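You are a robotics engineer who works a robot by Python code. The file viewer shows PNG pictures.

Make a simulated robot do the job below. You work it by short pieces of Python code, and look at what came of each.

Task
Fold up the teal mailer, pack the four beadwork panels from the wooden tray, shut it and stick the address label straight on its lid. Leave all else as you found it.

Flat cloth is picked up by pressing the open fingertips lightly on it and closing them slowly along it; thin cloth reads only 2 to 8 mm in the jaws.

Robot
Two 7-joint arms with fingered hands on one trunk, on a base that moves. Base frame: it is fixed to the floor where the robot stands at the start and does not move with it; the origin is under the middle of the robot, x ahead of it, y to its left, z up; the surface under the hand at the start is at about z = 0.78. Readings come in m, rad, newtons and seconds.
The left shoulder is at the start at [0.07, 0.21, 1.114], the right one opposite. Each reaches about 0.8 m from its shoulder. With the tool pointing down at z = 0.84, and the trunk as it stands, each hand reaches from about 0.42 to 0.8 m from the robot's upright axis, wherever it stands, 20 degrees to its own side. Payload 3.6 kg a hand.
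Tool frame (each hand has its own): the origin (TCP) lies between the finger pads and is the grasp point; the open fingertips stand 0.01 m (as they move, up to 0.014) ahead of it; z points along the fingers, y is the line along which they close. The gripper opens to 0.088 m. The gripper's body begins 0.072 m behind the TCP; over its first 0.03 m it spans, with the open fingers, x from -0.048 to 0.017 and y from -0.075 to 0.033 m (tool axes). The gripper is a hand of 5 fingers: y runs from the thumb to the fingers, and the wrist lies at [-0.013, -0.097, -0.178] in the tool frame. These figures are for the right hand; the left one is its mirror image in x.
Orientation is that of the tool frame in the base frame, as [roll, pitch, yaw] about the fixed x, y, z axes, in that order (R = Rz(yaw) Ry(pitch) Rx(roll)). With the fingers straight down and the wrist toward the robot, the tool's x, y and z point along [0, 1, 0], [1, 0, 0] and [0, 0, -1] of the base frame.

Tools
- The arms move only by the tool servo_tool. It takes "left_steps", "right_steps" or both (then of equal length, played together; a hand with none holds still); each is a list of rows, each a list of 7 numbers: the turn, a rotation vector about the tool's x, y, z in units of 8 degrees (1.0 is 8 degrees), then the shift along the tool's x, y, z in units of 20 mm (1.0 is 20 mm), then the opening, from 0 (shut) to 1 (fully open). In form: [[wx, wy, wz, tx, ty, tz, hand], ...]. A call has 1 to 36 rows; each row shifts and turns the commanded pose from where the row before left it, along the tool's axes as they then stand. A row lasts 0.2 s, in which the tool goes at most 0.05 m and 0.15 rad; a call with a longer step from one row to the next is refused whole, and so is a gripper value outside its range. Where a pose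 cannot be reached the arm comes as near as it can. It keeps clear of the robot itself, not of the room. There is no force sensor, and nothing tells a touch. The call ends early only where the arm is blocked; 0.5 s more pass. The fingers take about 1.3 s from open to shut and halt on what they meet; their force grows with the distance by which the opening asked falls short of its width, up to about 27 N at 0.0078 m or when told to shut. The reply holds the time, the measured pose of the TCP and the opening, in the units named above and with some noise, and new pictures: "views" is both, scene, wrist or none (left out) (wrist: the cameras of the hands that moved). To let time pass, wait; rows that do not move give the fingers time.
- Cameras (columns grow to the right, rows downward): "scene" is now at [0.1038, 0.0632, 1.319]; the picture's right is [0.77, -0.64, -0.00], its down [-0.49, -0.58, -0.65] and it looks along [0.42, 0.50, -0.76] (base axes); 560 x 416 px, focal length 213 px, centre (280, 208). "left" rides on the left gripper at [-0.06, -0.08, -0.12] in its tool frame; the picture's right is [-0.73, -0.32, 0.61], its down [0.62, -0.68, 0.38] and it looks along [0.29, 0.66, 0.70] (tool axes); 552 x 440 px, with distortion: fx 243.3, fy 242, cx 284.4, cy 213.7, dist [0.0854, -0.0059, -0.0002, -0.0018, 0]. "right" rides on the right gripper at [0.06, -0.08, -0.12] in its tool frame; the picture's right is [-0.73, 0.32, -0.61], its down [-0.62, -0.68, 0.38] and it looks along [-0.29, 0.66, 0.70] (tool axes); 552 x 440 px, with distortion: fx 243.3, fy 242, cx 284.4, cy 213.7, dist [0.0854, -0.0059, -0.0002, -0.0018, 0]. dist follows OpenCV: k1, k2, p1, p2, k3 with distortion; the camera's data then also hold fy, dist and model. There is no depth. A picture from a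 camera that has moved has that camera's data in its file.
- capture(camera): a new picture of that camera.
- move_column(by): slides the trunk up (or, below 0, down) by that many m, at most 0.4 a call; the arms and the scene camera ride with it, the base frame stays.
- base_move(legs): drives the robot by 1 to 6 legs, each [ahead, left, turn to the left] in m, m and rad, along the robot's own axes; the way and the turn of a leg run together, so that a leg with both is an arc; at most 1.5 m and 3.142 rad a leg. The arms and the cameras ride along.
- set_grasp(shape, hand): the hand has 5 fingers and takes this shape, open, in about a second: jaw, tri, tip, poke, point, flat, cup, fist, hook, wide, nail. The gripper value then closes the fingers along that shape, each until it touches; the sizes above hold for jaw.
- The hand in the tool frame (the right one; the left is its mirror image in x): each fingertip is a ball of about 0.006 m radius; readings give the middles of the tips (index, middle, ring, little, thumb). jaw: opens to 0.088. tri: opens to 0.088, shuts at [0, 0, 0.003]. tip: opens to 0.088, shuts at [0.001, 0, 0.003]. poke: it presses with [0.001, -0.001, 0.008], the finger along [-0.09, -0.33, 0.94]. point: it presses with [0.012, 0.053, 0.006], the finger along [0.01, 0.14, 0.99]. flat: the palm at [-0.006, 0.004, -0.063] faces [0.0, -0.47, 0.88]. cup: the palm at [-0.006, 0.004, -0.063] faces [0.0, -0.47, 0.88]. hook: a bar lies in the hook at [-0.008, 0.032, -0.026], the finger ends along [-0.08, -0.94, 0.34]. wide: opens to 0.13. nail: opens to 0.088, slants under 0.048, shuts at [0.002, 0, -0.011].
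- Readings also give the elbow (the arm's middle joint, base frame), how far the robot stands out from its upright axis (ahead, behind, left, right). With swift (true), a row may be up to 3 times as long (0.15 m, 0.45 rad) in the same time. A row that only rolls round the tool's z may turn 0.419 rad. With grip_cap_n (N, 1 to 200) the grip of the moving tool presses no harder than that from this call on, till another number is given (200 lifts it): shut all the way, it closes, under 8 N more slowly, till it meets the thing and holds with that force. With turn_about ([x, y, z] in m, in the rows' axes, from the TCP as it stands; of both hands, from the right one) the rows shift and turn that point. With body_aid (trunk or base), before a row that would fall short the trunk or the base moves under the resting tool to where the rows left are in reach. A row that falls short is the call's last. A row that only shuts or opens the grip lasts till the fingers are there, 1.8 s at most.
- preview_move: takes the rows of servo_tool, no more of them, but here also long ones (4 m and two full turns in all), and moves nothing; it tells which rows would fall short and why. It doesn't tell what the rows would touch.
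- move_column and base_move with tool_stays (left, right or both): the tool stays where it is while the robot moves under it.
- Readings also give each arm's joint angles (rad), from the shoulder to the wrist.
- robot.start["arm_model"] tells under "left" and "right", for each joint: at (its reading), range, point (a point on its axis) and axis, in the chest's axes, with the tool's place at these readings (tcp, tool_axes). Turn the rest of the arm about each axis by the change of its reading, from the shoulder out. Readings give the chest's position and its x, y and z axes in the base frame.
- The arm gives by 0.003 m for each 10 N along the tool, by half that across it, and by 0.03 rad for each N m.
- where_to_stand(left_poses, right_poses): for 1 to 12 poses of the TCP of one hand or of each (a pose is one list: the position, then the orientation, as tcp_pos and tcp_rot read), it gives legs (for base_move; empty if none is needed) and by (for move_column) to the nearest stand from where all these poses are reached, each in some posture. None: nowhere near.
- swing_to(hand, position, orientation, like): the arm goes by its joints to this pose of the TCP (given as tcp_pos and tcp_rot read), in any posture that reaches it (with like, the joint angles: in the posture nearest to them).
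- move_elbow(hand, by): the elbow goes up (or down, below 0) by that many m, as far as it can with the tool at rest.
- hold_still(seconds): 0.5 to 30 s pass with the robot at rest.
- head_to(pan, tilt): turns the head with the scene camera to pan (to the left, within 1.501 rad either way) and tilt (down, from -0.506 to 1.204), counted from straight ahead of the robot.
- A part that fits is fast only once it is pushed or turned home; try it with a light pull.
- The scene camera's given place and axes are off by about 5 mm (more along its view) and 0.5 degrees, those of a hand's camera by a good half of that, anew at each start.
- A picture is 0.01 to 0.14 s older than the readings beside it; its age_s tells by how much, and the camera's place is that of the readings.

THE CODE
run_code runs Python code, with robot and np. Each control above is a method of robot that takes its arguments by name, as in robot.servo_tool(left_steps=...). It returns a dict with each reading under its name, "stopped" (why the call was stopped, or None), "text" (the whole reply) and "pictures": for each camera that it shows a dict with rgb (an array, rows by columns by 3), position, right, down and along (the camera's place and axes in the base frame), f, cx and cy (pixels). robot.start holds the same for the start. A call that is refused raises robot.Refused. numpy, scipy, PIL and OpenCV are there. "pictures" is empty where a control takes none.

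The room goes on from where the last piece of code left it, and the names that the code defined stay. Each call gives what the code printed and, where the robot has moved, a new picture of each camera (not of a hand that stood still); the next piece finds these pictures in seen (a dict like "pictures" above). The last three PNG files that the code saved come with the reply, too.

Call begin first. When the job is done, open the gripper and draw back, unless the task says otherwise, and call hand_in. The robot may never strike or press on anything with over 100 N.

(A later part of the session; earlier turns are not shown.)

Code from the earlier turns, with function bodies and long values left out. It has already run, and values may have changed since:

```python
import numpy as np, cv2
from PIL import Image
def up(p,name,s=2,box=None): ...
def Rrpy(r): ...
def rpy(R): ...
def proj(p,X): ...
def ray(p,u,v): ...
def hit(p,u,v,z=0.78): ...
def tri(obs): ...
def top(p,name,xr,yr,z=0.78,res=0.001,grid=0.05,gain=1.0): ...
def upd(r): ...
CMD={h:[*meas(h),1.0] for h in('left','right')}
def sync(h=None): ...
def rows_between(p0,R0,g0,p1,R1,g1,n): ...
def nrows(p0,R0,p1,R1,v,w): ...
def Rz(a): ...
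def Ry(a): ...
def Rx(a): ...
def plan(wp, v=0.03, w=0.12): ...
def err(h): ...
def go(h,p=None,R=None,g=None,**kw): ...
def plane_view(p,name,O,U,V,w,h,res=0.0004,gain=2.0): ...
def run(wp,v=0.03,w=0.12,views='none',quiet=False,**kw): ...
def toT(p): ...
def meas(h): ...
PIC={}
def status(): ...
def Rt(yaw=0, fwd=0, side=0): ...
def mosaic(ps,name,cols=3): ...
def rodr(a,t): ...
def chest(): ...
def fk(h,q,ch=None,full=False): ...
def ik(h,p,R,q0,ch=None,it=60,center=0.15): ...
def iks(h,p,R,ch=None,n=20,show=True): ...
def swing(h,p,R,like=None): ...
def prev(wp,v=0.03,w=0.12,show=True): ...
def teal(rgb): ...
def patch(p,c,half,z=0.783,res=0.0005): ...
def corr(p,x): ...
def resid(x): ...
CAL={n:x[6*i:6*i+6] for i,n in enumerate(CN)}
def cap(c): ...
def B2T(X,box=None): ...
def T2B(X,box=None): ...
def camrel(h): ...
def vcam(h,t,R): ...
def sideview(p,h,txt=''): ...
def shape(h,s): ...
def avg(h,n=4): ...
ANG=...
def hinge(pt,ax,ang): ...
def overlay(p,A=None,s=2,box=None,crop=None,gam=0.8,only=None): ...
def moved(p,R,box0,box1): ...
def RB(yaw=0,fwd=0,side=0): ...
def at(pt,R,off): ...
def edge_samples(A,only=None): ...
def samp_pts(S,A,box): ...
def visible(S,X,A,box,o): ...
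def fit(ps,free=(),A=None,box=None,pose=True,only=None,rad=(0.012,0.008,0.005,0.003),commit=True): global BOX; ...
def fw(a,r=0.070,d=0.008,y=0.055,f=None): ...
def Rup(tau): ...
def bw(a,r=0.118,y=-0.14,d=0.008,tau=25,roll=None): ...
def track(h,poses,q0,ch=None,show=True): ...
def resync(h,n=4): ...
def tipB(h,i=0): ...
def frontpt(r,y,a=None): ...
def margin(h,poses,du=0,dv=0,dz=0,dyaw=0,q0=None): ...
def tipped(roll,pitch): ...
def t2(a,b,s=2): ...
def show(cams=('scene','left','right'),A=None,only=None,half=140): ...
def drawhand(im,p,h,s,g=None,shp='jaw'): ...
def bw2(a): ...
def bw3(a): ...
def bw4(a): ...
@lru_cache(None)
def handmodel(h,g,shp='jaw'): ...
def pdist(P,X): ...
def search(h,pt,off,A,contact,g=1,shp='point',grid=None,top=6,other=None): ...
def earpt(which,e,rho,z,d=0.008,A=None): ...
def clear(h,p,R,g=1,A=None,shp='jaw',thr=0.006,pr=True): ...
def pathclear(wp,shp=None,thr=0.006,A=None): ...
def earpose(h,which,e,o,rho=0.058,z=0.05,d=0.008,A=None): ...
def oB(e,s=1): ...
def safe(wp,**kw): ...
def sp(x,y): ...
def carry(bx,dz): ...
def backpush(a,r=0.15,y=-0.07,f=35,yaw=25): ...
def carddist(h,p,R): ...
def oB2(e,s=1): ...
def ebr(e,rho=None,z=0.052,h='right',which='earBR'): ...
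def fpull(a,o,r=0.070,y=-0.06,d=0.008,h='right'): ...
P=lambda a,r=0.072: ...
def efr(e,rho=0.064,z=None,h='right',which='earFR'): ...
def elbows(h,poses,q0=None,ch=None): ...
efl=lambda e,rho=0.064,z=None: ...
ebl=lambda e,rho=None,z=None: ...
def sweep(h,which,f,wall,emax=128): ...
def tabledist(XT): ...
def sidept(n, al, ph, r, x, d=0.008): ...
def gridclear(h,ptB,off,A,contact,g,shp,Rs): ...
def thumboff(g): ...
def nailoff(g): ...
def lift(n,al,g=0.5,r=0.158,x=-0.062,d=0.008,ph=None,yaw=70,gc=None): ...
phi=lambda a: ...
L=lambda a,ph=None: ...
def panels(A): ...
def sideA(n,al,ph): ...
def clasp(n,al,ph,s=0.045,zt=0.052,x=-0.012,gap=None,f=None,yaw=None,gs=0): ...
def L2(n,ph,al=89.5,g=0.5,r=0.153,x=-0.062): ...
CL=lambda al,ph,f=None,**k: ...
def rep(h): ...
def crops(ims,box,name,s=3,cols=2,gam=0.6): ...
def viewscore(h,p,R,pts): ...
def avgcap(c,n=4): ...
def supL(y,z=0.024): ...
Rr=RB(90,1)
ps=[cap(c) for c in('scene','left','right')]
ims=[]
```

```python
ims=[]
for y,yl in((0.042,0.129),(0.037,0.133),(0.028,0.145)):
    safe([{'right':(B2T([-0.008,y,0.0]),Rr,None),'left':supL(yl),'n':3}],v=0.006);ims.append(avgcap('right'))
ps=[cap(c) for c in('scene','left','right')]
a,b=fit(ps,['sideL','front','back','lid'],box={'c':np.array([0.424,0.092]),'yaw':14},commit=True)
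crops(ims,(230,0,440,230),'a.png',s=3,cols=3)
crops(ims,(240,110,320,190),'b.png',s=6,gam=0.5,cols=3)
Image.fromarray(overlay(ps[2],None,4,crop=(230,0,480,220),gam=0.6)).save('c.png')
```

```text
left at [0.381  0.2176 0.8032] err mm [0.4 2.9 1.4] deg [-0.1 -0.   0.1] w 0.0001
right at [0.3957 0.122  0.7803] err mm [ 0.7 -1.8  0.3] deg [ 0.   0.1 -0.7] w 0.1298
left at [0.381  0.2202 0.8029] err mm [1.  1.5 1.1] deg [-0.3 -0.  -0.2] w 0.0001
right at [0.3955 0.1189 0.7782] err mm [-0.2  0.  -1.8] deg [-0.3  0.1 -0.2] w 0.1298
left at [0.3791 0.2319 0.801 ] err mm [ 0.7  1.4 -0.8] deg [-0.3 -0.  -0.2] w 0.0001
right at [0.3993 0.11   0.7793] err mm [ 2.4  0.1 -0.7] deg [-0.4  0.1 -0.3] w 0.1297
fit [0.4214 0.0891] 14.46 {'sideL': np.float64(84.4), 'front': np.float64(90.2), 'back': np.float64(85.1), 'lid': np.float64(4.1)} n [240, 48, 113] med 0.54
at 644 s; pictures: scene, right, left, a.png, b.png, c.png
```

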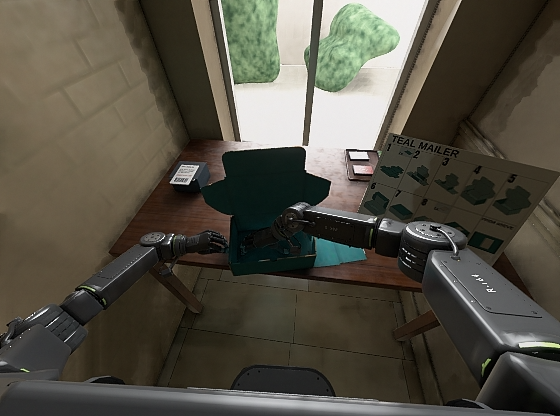

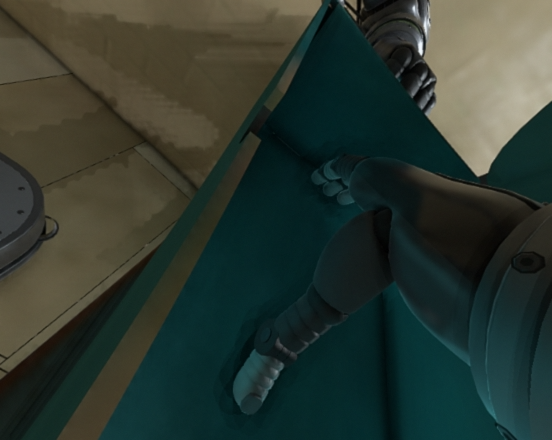

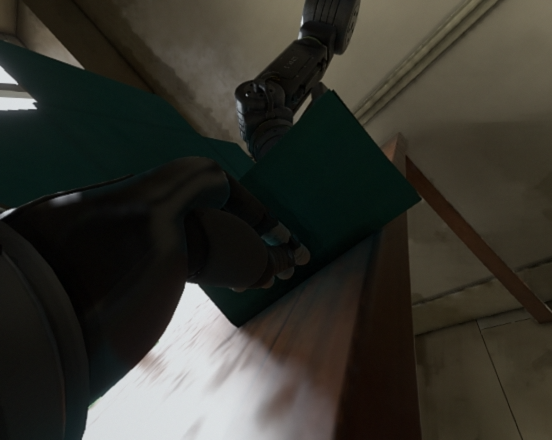

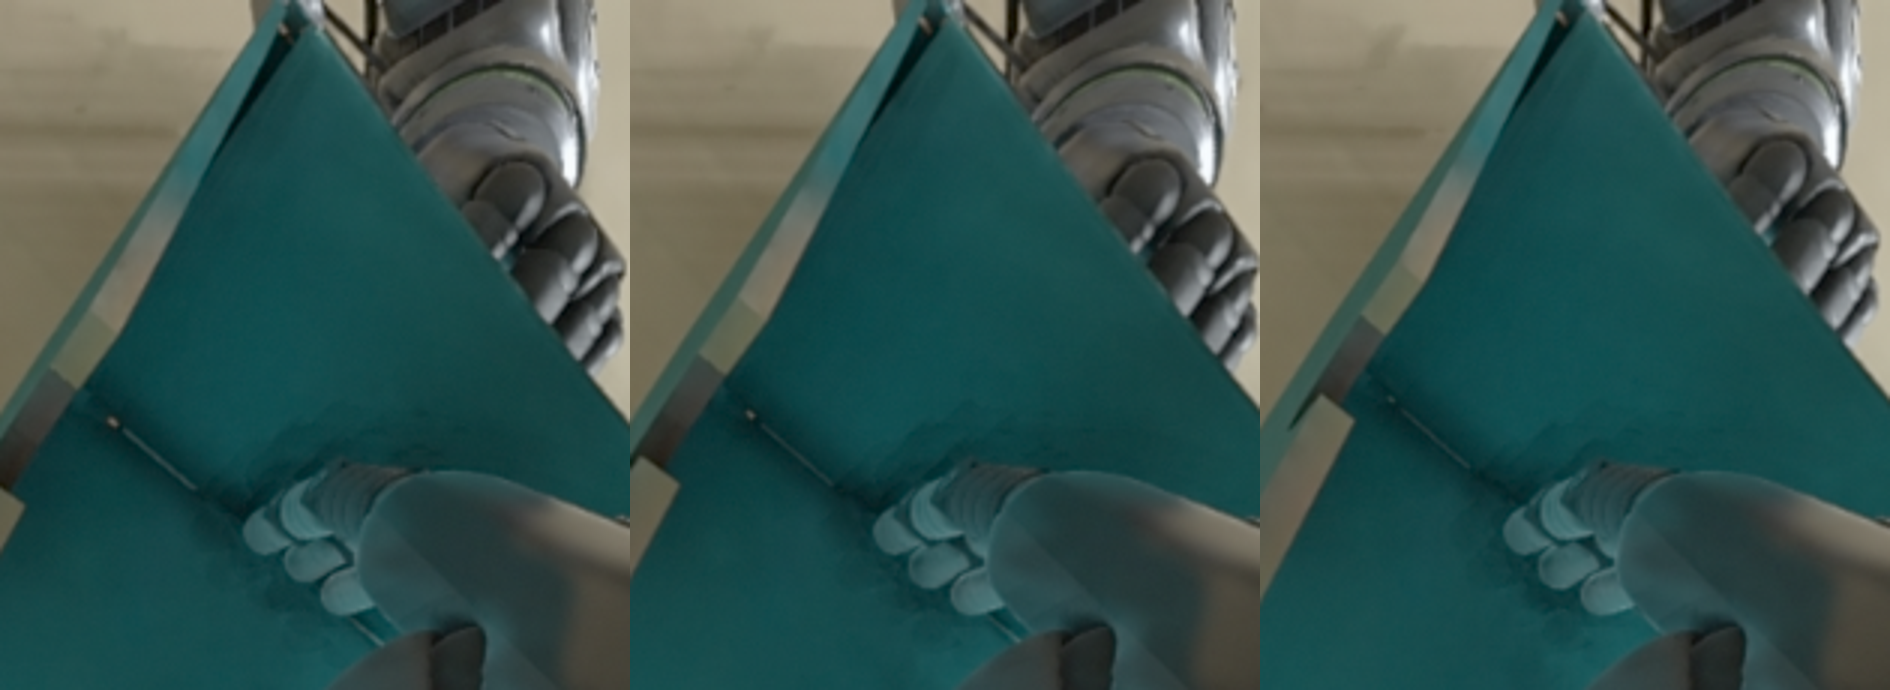

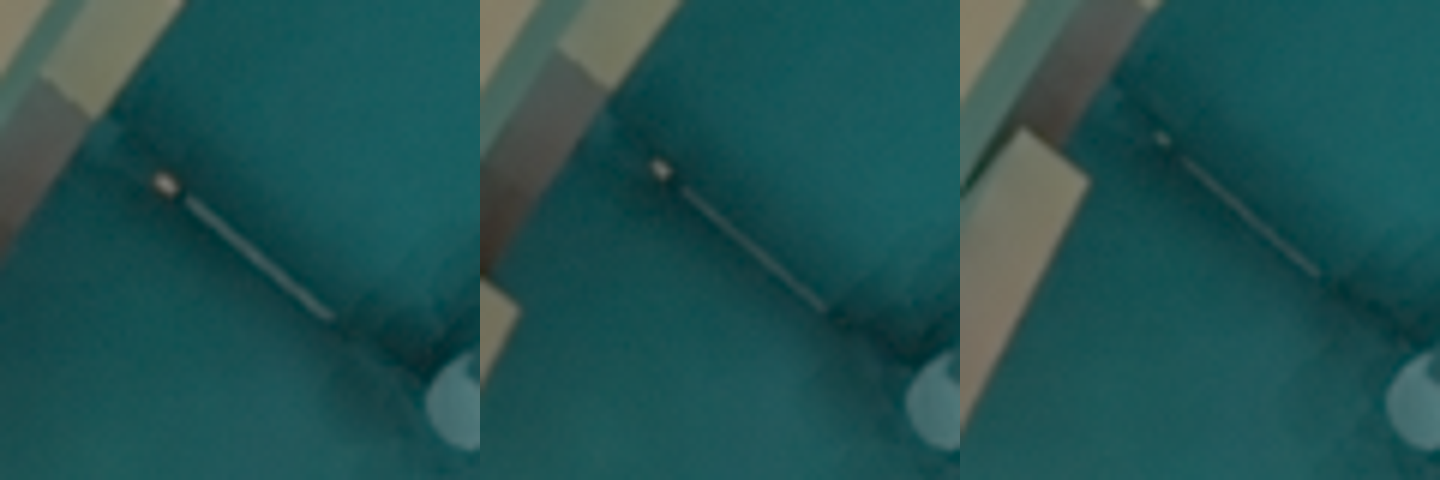

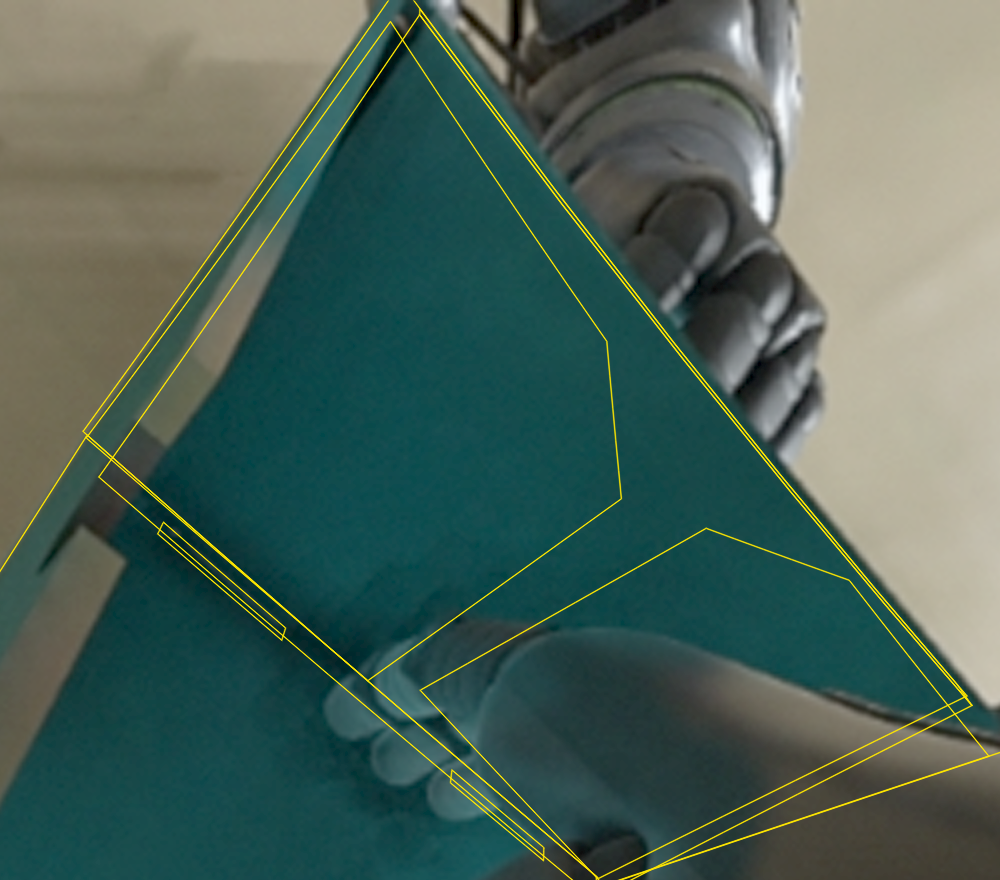

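```python
ANG.update(sideA('L',86,180));ANG.update(back=87,lid=2)
safe([{'right':(B2T([-0.008,-0.01,0.025]),RB(86,0),None),'left':(CMD['left'][0]+[0,0.02,0.06],None,None)}])
shape('right','jaw')
Rh=RB(84,-1)
safe([{'right':(B2T([-0.012,-0.03,0.025]),Rh,0.75),'left':(B2T([-0.02,0.2,0.13]),RB(-50,10,0),0.0)},{'right':(B2T([-0.012,-0.03,0.005]),Rh,None),'v':0.006}])
safe([{'left':(B2T([-0.025,0.13,0.115]),RB(-20,-22,14),0.0)}],w=0.14)
pl=avgcap('left');pr=avgcap('right')
ps=[cap(c) for c in('scene','left','right')]
a,b=fit(ps,['sideL','front','back','lid'],commit=True)
u,v=proj(pl,B2T([0,0.117,0.02])).astype(int)
crops([pl],(u-100,v-100,u+100,v+100),'a.png',s=5,cols=1,gam=0.5)
Image.fromarray(overlay(PIC['left'],None,5,crop=(u-100,v-100,u+100,v+100),gam=0.5)).save('b.png')
crops([pr],(230,0,480,220),'c.png',s=4,cols=1,gam=0.5)
```

```text
left at [0.3793 0.2516 0.8618] err mm [0.9 1.1 0. ] deg [-0.  -0.   0.1] w 0.0001
right at [0.4177 0.077  0.8052] err mm [ 1.6 -0.4  0.2] deg [ 0.  -0.2 -0.1] w 0.1297
left at [0.3532 0.2791 0.9093] err mm [ 1.1  1.3 -0.7] deg [-0.3 -0.3  0.1] w 0.0001
right at [0.4193 0.0578 0.792 ] err mm [2.  0.8 7. ] deg [ 1.3 -0.1 -0. ] w 0.0653
left at [0.3648 0.2095 0.8978] err mm [0.1 0.8 2.8] deg [ 0.3 -0.1  0.2] w 0.0001
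fit [0.4234 0.0878] 14.24 {'sideL': np.float64(83.4), 'front': np.float64(88.9), 'back': np.float64(88.9), 'lid': np.float64(-0.7)} n [217, 98, 155] med 0.43
at 656 s; pictures: scene, right, left, a.png, b.png, c.png
```

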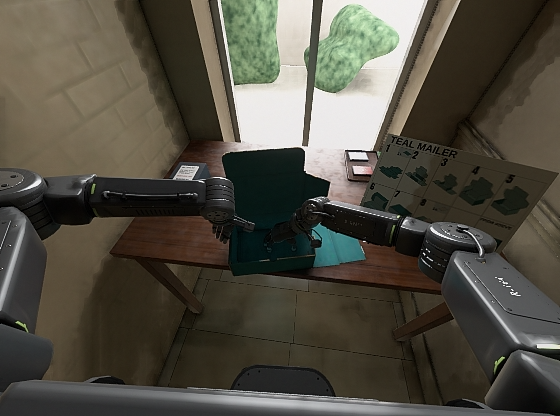

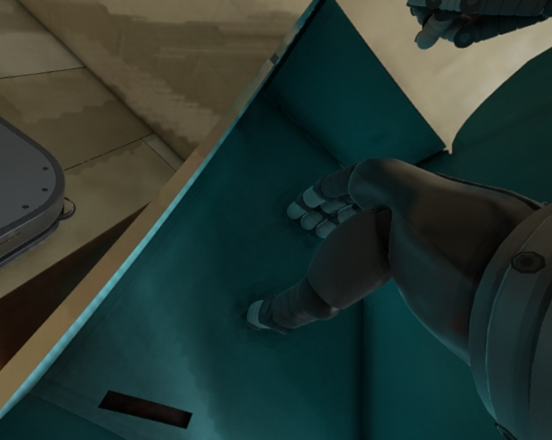

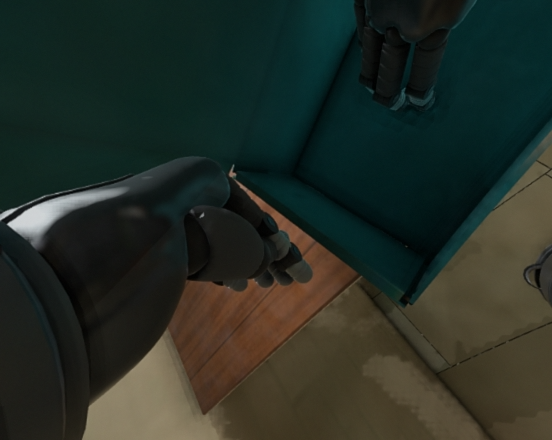

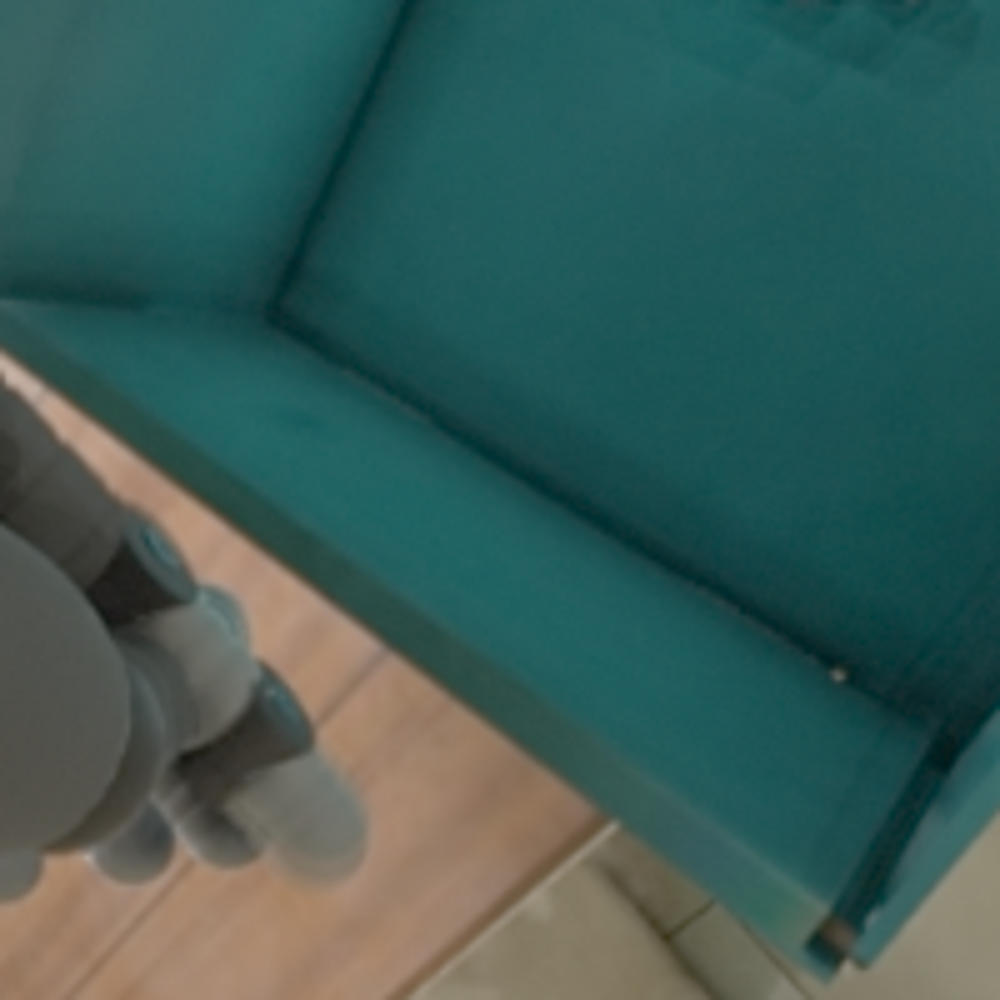

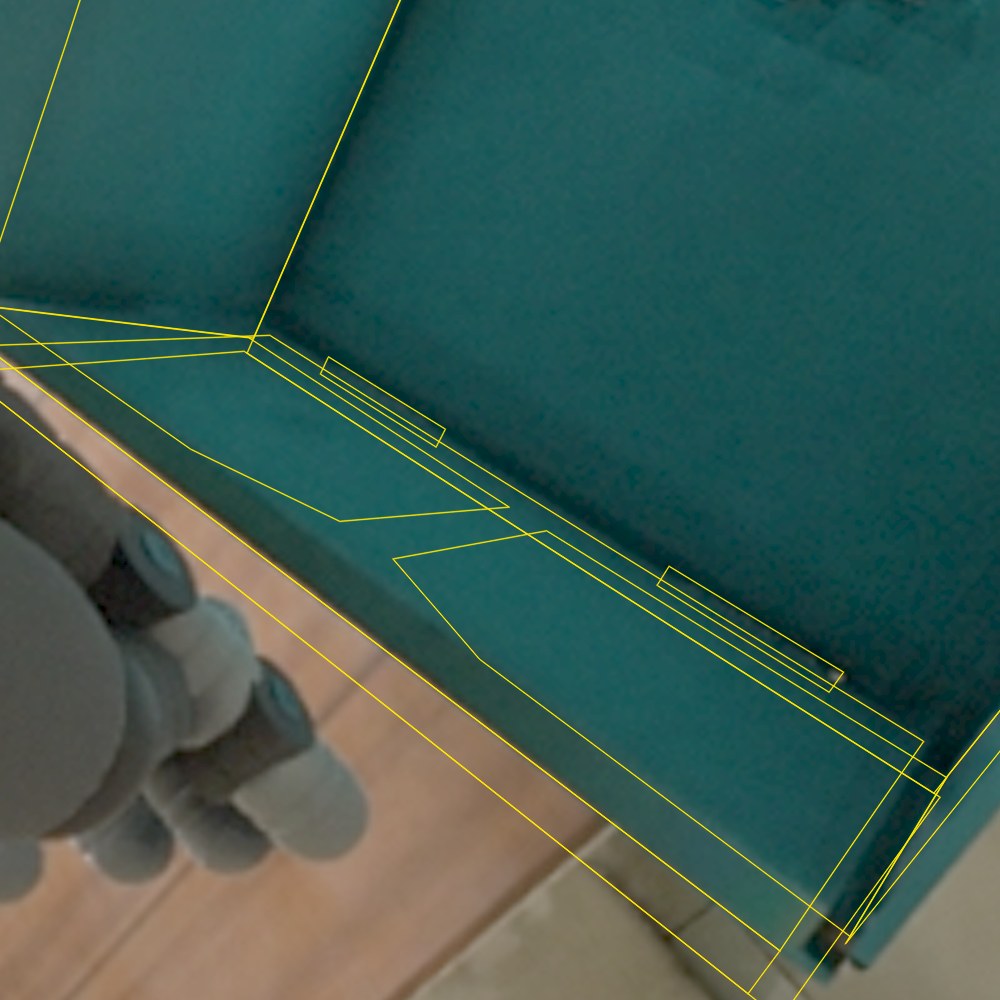

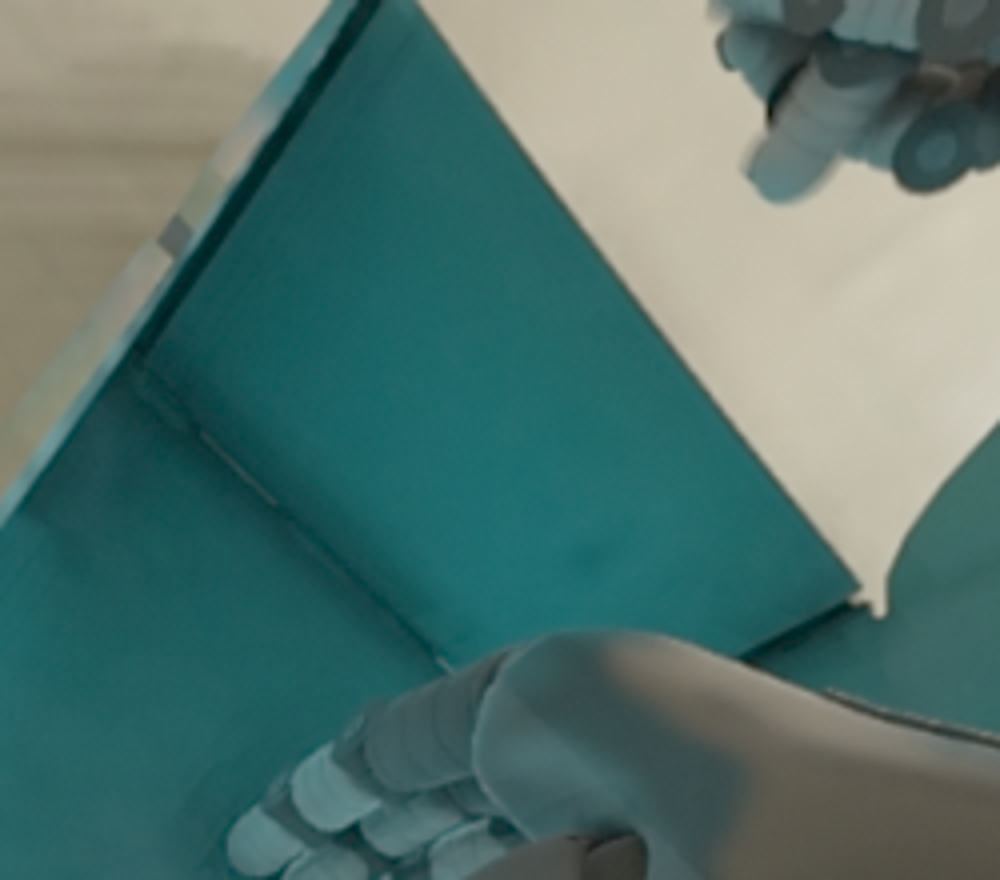

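```python
ANG.update(sideA('L',89,180));BOX={'c':np.array([0.4225,0.0885]),'yaw':14.3}
def toppress(n,z,y=0.1215,x=0.0):
    sg=1 if n=='L' else -1;R=RB(-sg*90,30);g=0.6
    return at(B2T([x,sg*y,z]),R,np.array([sg*0.009,0.006+0.044*g,0.003])),R,g
safe([{'left':(B2T([-0.02,0.16,0.14]),RB(-50,0,5),0.6)},{'left':toppress('L',0.115)}],w=0.14)
safe([{'left':toppress('L',0.094),'v':0.01}]);rep('left')
i0=avgcap('right')
safe([{'left':toppress('L',0.086),'v':0.005},{'left':toppress('L',0.086),'n':5}]);rep('left')
i1=avgcap('right')
safe([{'left':toppress('L',0.115),'v':0.015}])
crops([i0,i1,avgcap('right')],(250,0,460,190),'a.png',cols=3,gam=0.5)
B0=dict(BOX)
for c,yw in[((0.395,0.06),-4),((0.395,0.0),-4),((0.395,-0.05),-4),((0.405,-0.05),-7)]:
    BOX={'c':np.array(c),'yaw':yw}
    P1=[lift('R',0,r=0.195,d=0.013),lift('R',0),lift('R',30),lift('R',60),lift('R',88),L2('R',95)]
    P2=[clasp('R',al,ph,s=0.039,zt=0.044,f=f) for al,ph,f in[(44,34,46),(90,62,52),(90,110,None),(90,180,None)]]
    P3=[(B2T([-0.012,0.03,0.11]),RB(-86,5)),(B2T([-0.012,0.03,0.005]),RB(-86,-1)),(B2T([-0.008,-0.045,0.005]),RB(-90,-1))]
    print(c,yw,margin('right',P1)[0],margin('right',P2)[0],margin('left',P3)[0])
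BOX=B0
```

```text
left at [0.3788 0.2327 0.8803] err mm [ 2.3  0.1 -1.1] deg [ 0.2 -0.1 -0.1] w 0.0511
left at [0.3772 0.2342 0.8599] err mm [ 0.7  1.5 -0.5] deg [ 0.2 -0.1 -0.1] w 0.0511
w 0.0511 [-0.0074  0.1802  0.0609] [-0.0135  0.1224  0.093 ] [0.0013 0.1227 0.0924] [0.0157 0.1249 0.0957]
left at [0.3781 0.2351 0.8573] err mm [1.6 2.5 4.9] deg [-0.9 -0.5 -0.1] w 0.0532
w 0.0532 [-0.0063  0.1805  0.0578] [-0.0124  0.1234  0.091 ] [0.0014 0.1224 0.0923] [0.0168 0.1259 0.0937]
left at [0.3775 0.2341 0.882 ] err mm [1.  1.4 0.6] deg [ 0.   0.1 -0.1] w 0.0522
(0.395, 0.06) -4 [0.68, 0.8, 0.43, 0.0, -0.06, -0.0] [0.69, 0.71, 0.8, 0.39] [0.54, 0.6, 0.57]
(0.395, 0.0) -4 [0.5, 0.62, 0.53, 0.25, -0.03, 0.01] [0.51, 0.57, 0.66, 0.6] [0.58, 0.62, 0.58]
(0.395, -0.05) -4 [0.33, 0.46, 0.64, 0.31, -0.01, 0.07] [0.36, 0.44, 0.54, 0.62] [0.6, 0.63, 0.5]
(0.405, -0.05) -7 [0.4, 0.53, 0.59, 0.29, -0.02, 0.04] [0.42, 0.49, 0.6, 0.65] [0.55, 0.59, 0.48]
at 666 s; pictures: scene, left, a.png
```

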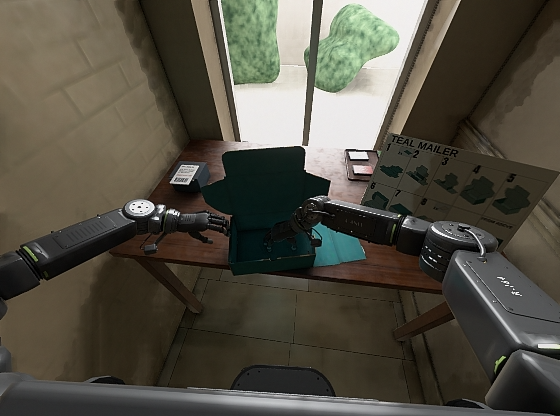

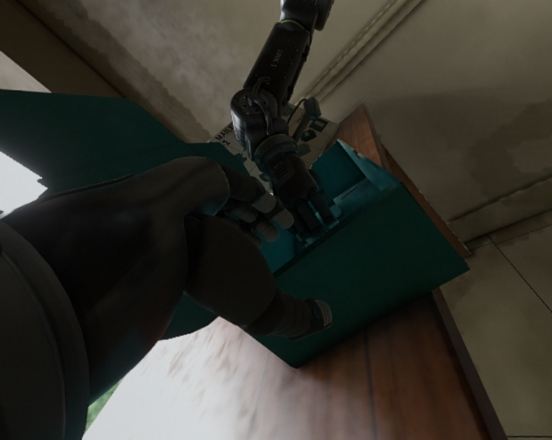

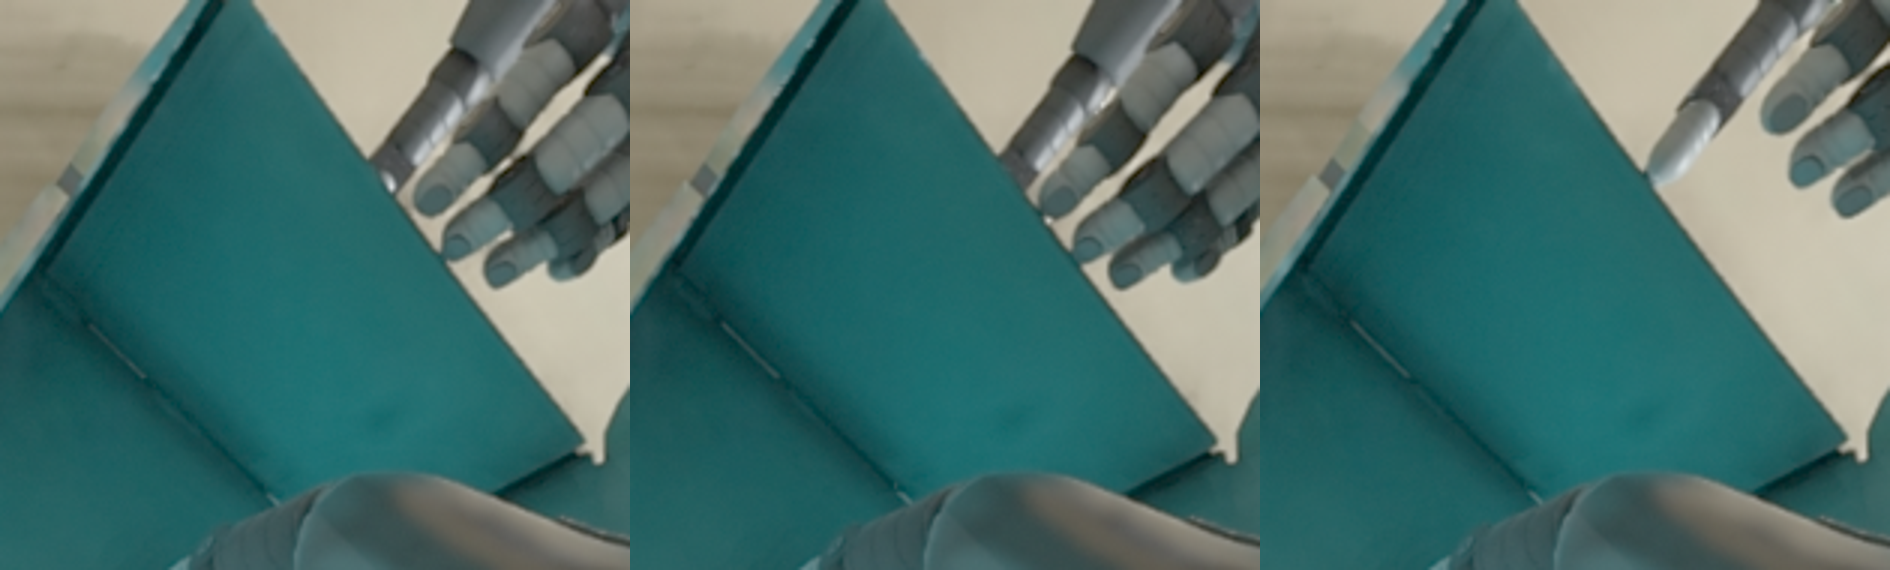

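```python
Rc=RB(-90,5);pc=B2T([-0.008,0.121,0.052])
safe([{'left':(pc+[0,0,0.06],Rc,0.45)},{'left':(pc,Rc,0.45),'v':0.015}])
safe([{'left':(None,None,0.0),'n':4}],grip_cap_n=20);rep('left')
p,R,_=CMD['right']
wp=[{'right':(p+[0,0,0.03],None,None),'v':0.01},{'right':(p+[0,0,0.115],RB(86,5),None)},{'right':(B2T([-0.06,-0.26,0.16]),RB(65,25),None)}]
pathclear(wp,thr=0.01);safe(wp)
ps=[cap(c) for c in('scene','left','right')]
fit(ps,['front','back','lid'],commit=True)
def carry(h,tgt,n=6,lift=0.002):
    b0=dict(BOX);p,R,_=CMD[h];wp=[]
    for t in np.linspace(0,1,n+1):
        b={'c':b0['c']*(1-t)+np.array(tgt['c'])*t,'yaw':b0['yaw']*(1-t)+tgt['yaw']*t};q,S=moved(p,R,b0,b);wp.append({h:(q+[0,0,lift],S,None)})
    wp.append({h:(q,S,None)});return wp
tgt={'c':np.array([0.40,-0.03]),'yaw':-5}
wp=carry('left',tgt);safe(wp,v=0.02,w=0.05)
BOX=dict(tgt);ps=[cap(c) for c in('scene','left','right')]
fit(ps,['front','back','lid','dustR'],commit=False);show()
```

```text
left at [0.3854 0.2052 0.8326] err mm [0.6 1.4 0.6] deg [-0.1 -0.  -0.1] w 0.0385
left at [0.3854 0.2056 0.8326] err mm [0.5 1.9 0.6] deg [-0.1  0.  -0.3] w 0.0094
w 0.0094 [-0.0085  0.1306  0.0505] [-0.0122  0.1133  0.0514] [0.0025 0.1133 0.0504] [0.016  0.1123 0.0535]
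right 25 {'middle-base': (2, 0), 'index-base': (3, 0), 'thumb-base': (4, 0), 'ring-base': (5, 0), 'middle-table': (5, 0), 'index-table': (6, 0), 'thumb-table': (7, 0), 'ring-table': (8, 0)}
right at [ 0.4298 -0.18    0.9405] err mm [ 1.3 -1.7  0.5] deg [-0.  -0.3  0.1] w 0.0658
fit [0.4293 0.09  ] 17.52 {'front': np.float64(86.8), 'back': np.float64(86.6), 'lid': np.float64(1.8)} n [281, 139, 289] med 0.52
left at [0.4033 0.0933 0.8326] err mm [0.8 1.1 0.6] deg [0.1 0.  0.6] w 0.0065
fit [ 0.4002 -0.0381] -4.47 {'front': np.float64(94.7), 'back': np.float64(85.7), 'lid': np.float64(3.1), 'dustR': np.float64(19.0)} n [57, 12, 40] med 0.53
at 678 s; pictures: scene, right, left, a.png, b.png, c.png
```

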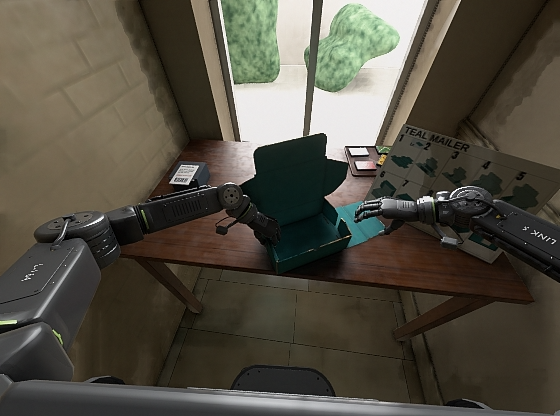

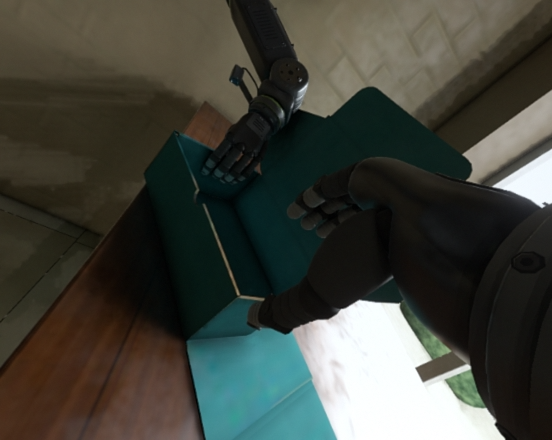

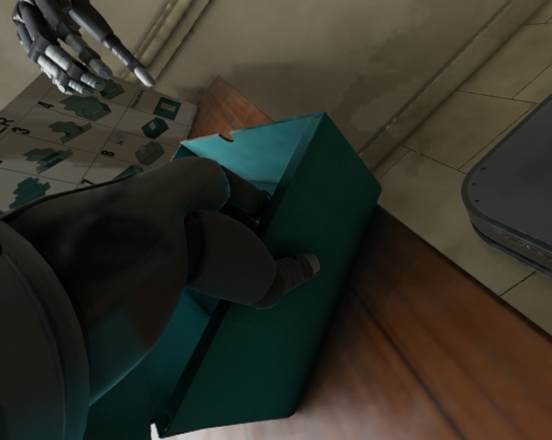

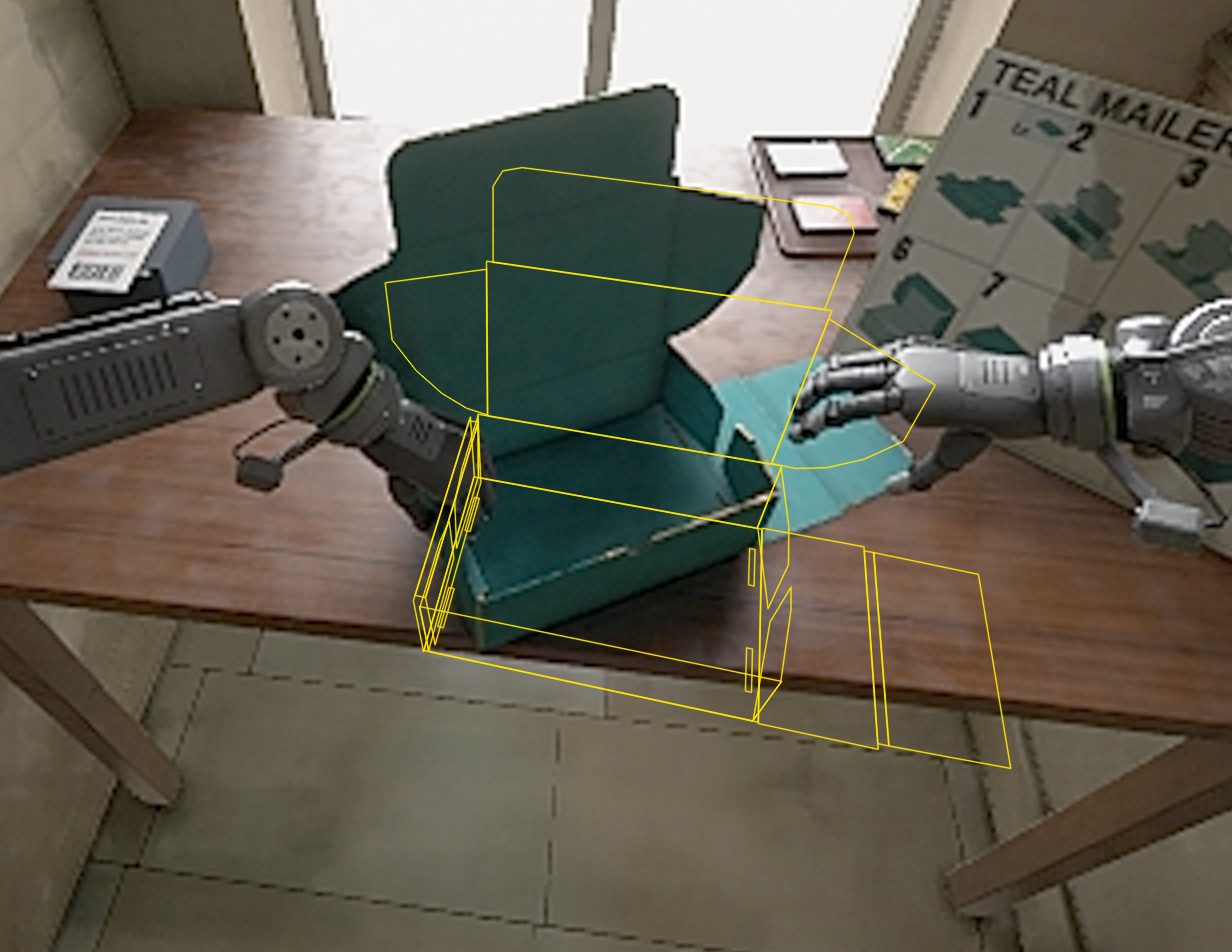

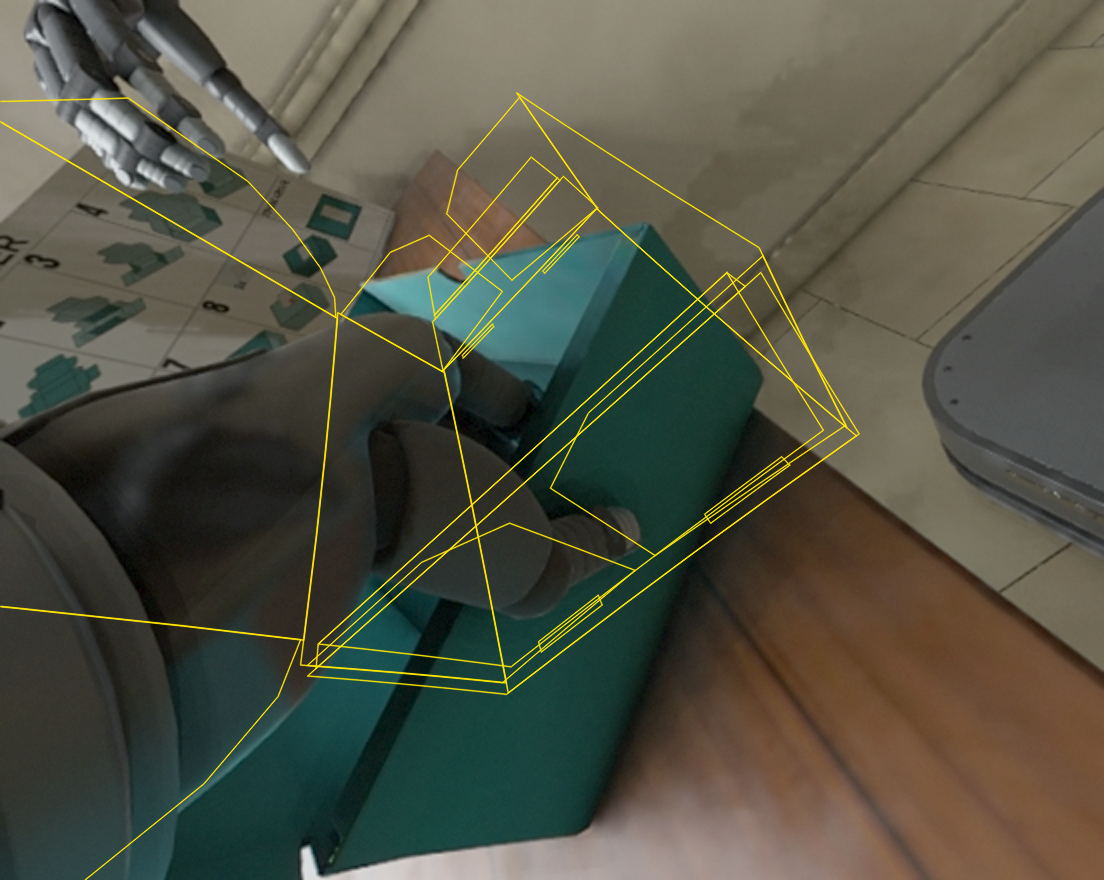

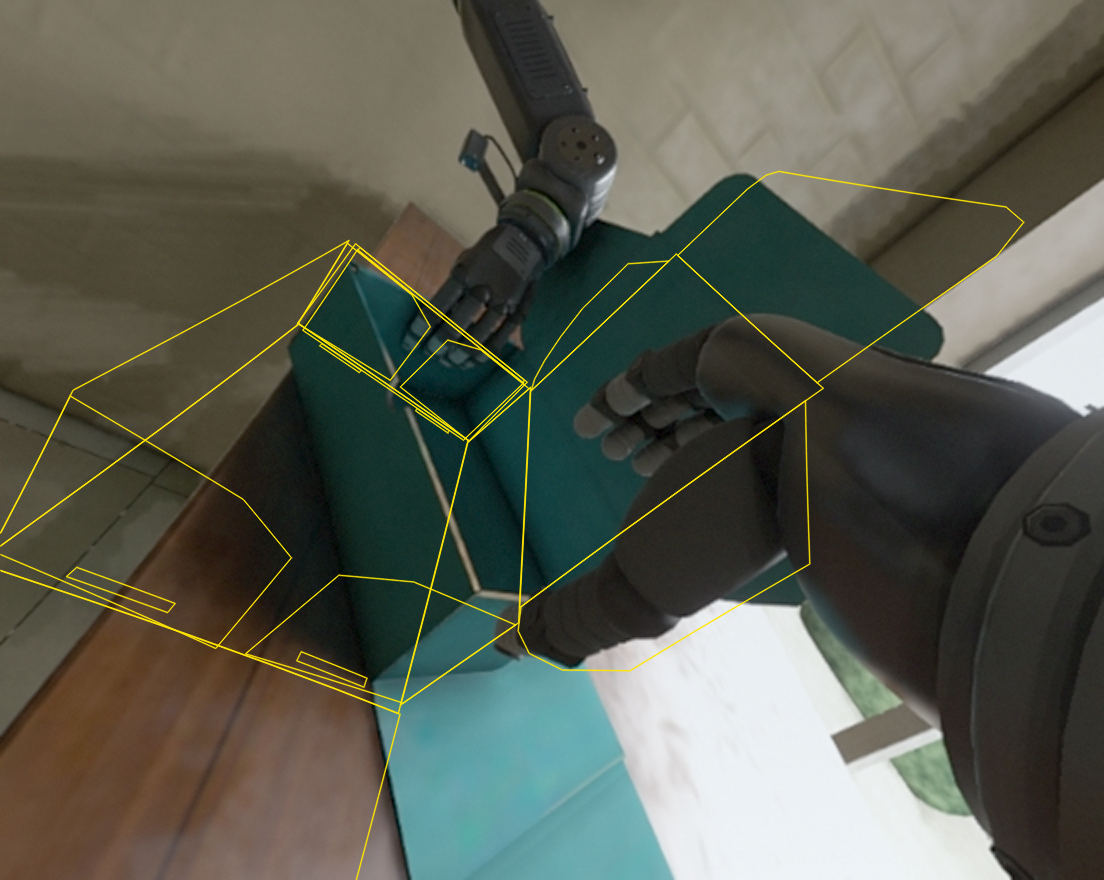

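```python
for c,yw in[((0.47,0.0),36),((0.48,0.0),40),((0.47,-0.005),33)]:
    a,b=fit(ps,['front','back','lid'],box={'c':np.array(c),'yaw':yw},commit=False)
p=ps[0]
up(p,'a.png',4,(320,100,560,300))
print(hit(p,272,272),hit(p,346,247),hit(p,389,228))
top(p,'b.png',(0.3,1.1),(-0.7,0.3))
```

```text
fit [ 0.4673 -0.0065] 30.87 {'front': np.float64(87.7), 'back': np.float64(85.7), 'lid': np.float64(1.7)} n [216, 62, 141] med 0.59
fit [ 0.4751 -0.0033] 38.64 {'front': np.float64(86.8), 'back': np.float64(79.8), 'lid': np.float64(15.5)} n [102, 37, 65] med 0.57
fit [ 0.4663 -0.0075] 29.61 {'front': np.float64(86.4), 'back': np.float64(84.9), 'lid': np.float64(2.4)} n [236, 84, 174] med 0.57
[0.34045662 0.07367925 0.78      ] [ 0.45912485 -0.15746975  0.78      ] [ 0.55788476 -0.3149069   0.78      ]
at 678 s; pictures: a.png, b.png
```

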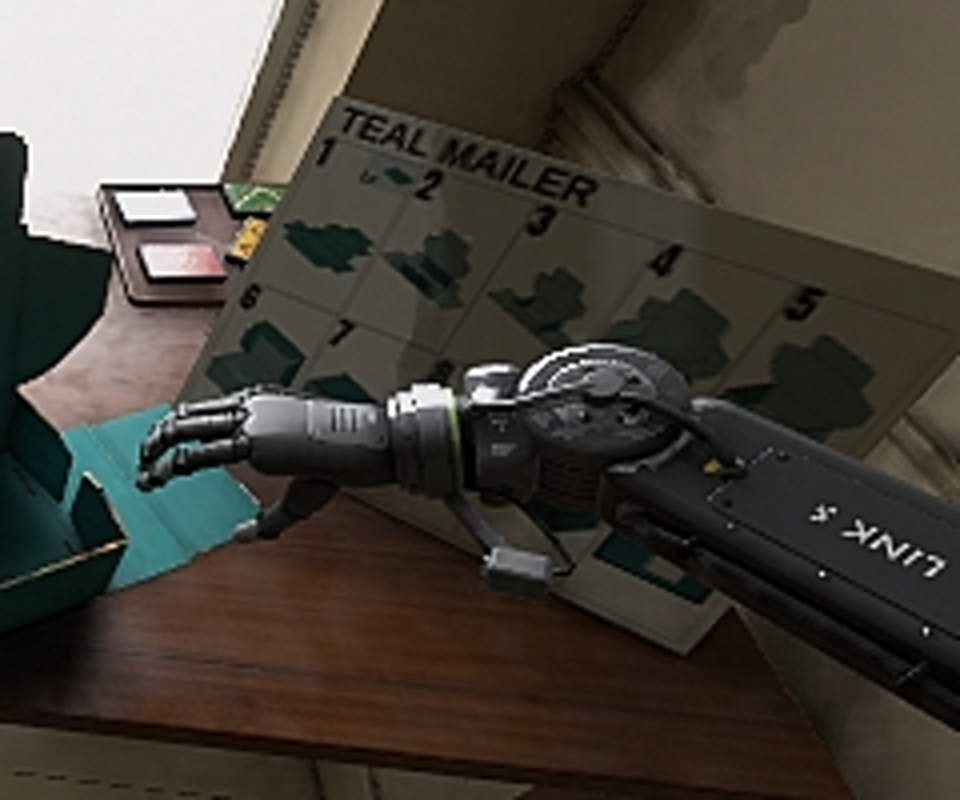

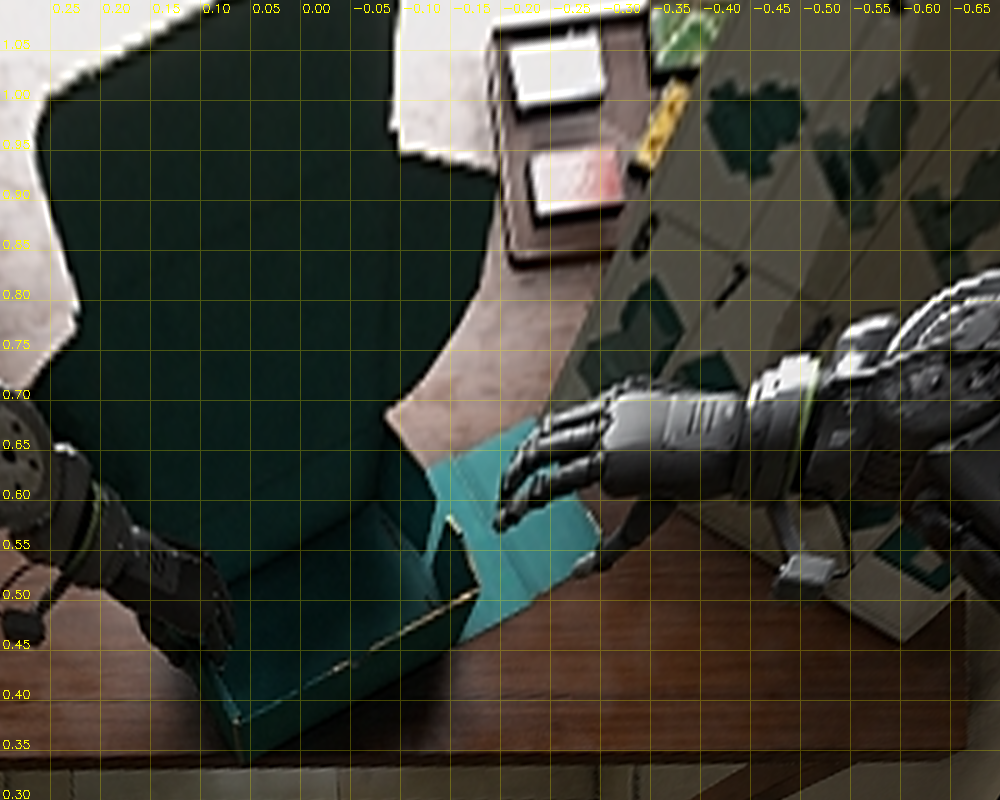

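```python
for k in['p1','S','ref','s1','s2','l1','l2','p2']:
    q=globals()[k];print(k,q.get('name'),np.round(q['position'],3),np.round(q['along'],2))
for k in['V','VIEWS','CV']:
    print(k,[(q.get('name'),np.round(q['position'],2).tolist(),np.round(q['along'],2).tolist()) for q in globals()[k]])
S0=toT(robot.start['pictures']['scene']);S0['name']='scene';S0=corr(S0,CAL['scene'])
up(S0,'a.png',2)
```

```text
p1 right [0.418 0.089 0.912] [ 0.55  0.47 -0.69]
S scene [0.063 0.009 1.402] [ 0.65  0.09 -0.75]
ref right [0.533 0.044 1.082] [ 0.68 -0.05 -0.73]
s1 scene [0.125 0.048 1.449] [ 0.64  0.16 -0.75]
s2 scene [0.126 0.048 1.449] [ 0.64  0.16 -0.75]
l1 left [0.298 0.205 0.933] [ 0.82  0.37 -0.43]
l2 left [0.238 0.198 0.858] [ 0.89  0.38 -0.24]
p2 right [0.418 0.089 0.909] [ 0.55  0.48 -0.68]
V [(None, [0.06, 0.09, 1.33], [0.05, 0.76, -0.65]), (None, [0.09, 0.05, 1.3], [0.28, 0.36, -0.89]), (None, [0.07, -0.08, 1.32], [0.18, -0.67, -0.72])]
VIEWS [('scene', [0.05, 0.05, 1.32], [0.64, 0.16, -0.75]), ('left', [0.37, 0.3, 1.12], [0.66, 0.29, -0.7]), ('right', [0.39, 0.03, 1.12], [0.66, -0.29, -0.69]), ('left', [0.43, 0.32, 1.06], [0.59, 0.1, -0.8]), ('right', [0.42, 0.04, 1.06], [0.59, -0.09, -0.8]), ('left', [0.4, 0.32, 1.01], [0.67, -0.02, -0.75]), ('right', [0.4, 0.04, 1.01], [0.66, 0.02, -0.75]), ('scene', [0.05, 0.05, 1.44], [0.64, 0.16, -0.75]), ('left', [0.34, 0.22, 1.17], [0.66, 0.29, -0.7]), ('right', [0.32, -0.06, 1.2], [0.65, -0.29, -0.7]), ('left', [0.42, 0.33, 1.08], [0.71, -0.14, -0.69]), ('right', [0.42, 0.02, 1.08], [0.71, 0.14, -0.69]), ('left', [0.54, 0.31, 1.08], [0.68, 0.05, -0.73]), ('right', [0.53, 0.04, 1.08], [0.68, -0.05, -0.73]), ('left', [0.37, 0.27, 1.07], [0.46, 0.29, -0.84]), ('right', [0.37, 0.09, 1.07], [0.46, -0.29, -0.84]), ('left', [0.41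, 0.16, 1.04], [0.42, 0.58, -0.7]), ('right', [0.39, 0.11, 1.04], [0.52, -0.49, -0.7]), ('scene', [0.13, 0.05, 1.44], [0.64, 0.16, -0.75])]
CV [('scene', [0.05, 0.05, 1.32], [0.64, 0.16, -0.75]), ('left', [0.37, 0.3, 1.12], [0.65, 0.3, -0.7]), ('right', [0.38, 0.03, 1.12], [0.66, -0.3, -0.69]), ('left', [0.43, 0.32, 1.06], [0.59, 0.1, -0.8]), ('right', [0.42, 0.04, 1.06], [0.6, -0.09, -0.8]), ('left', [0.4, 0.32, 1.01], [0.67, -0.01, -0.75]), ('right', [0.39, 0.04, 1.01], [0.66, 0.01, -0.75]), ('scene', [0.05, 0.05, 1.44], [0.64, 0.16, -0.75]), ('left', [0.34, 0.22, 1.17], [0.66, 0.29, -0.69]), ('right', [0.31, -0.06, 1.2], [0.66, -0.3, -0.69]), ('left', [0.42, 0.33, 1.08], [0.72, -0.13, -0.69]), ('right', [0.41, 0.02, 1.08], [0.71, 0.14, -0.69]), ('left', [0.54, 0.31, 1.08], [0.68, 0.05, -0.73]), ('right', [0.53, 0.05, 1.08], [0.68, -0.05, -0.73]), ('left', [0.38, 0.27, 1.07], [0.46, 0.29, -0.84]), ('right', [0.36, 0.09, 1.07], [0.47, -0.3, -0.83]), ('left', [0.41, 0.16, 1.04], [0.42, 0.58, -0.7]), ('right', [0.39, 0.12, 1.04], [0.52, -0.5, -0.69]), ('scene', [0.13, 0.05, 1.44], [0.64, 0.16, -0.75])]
at 678 s; pictures: a.png
```

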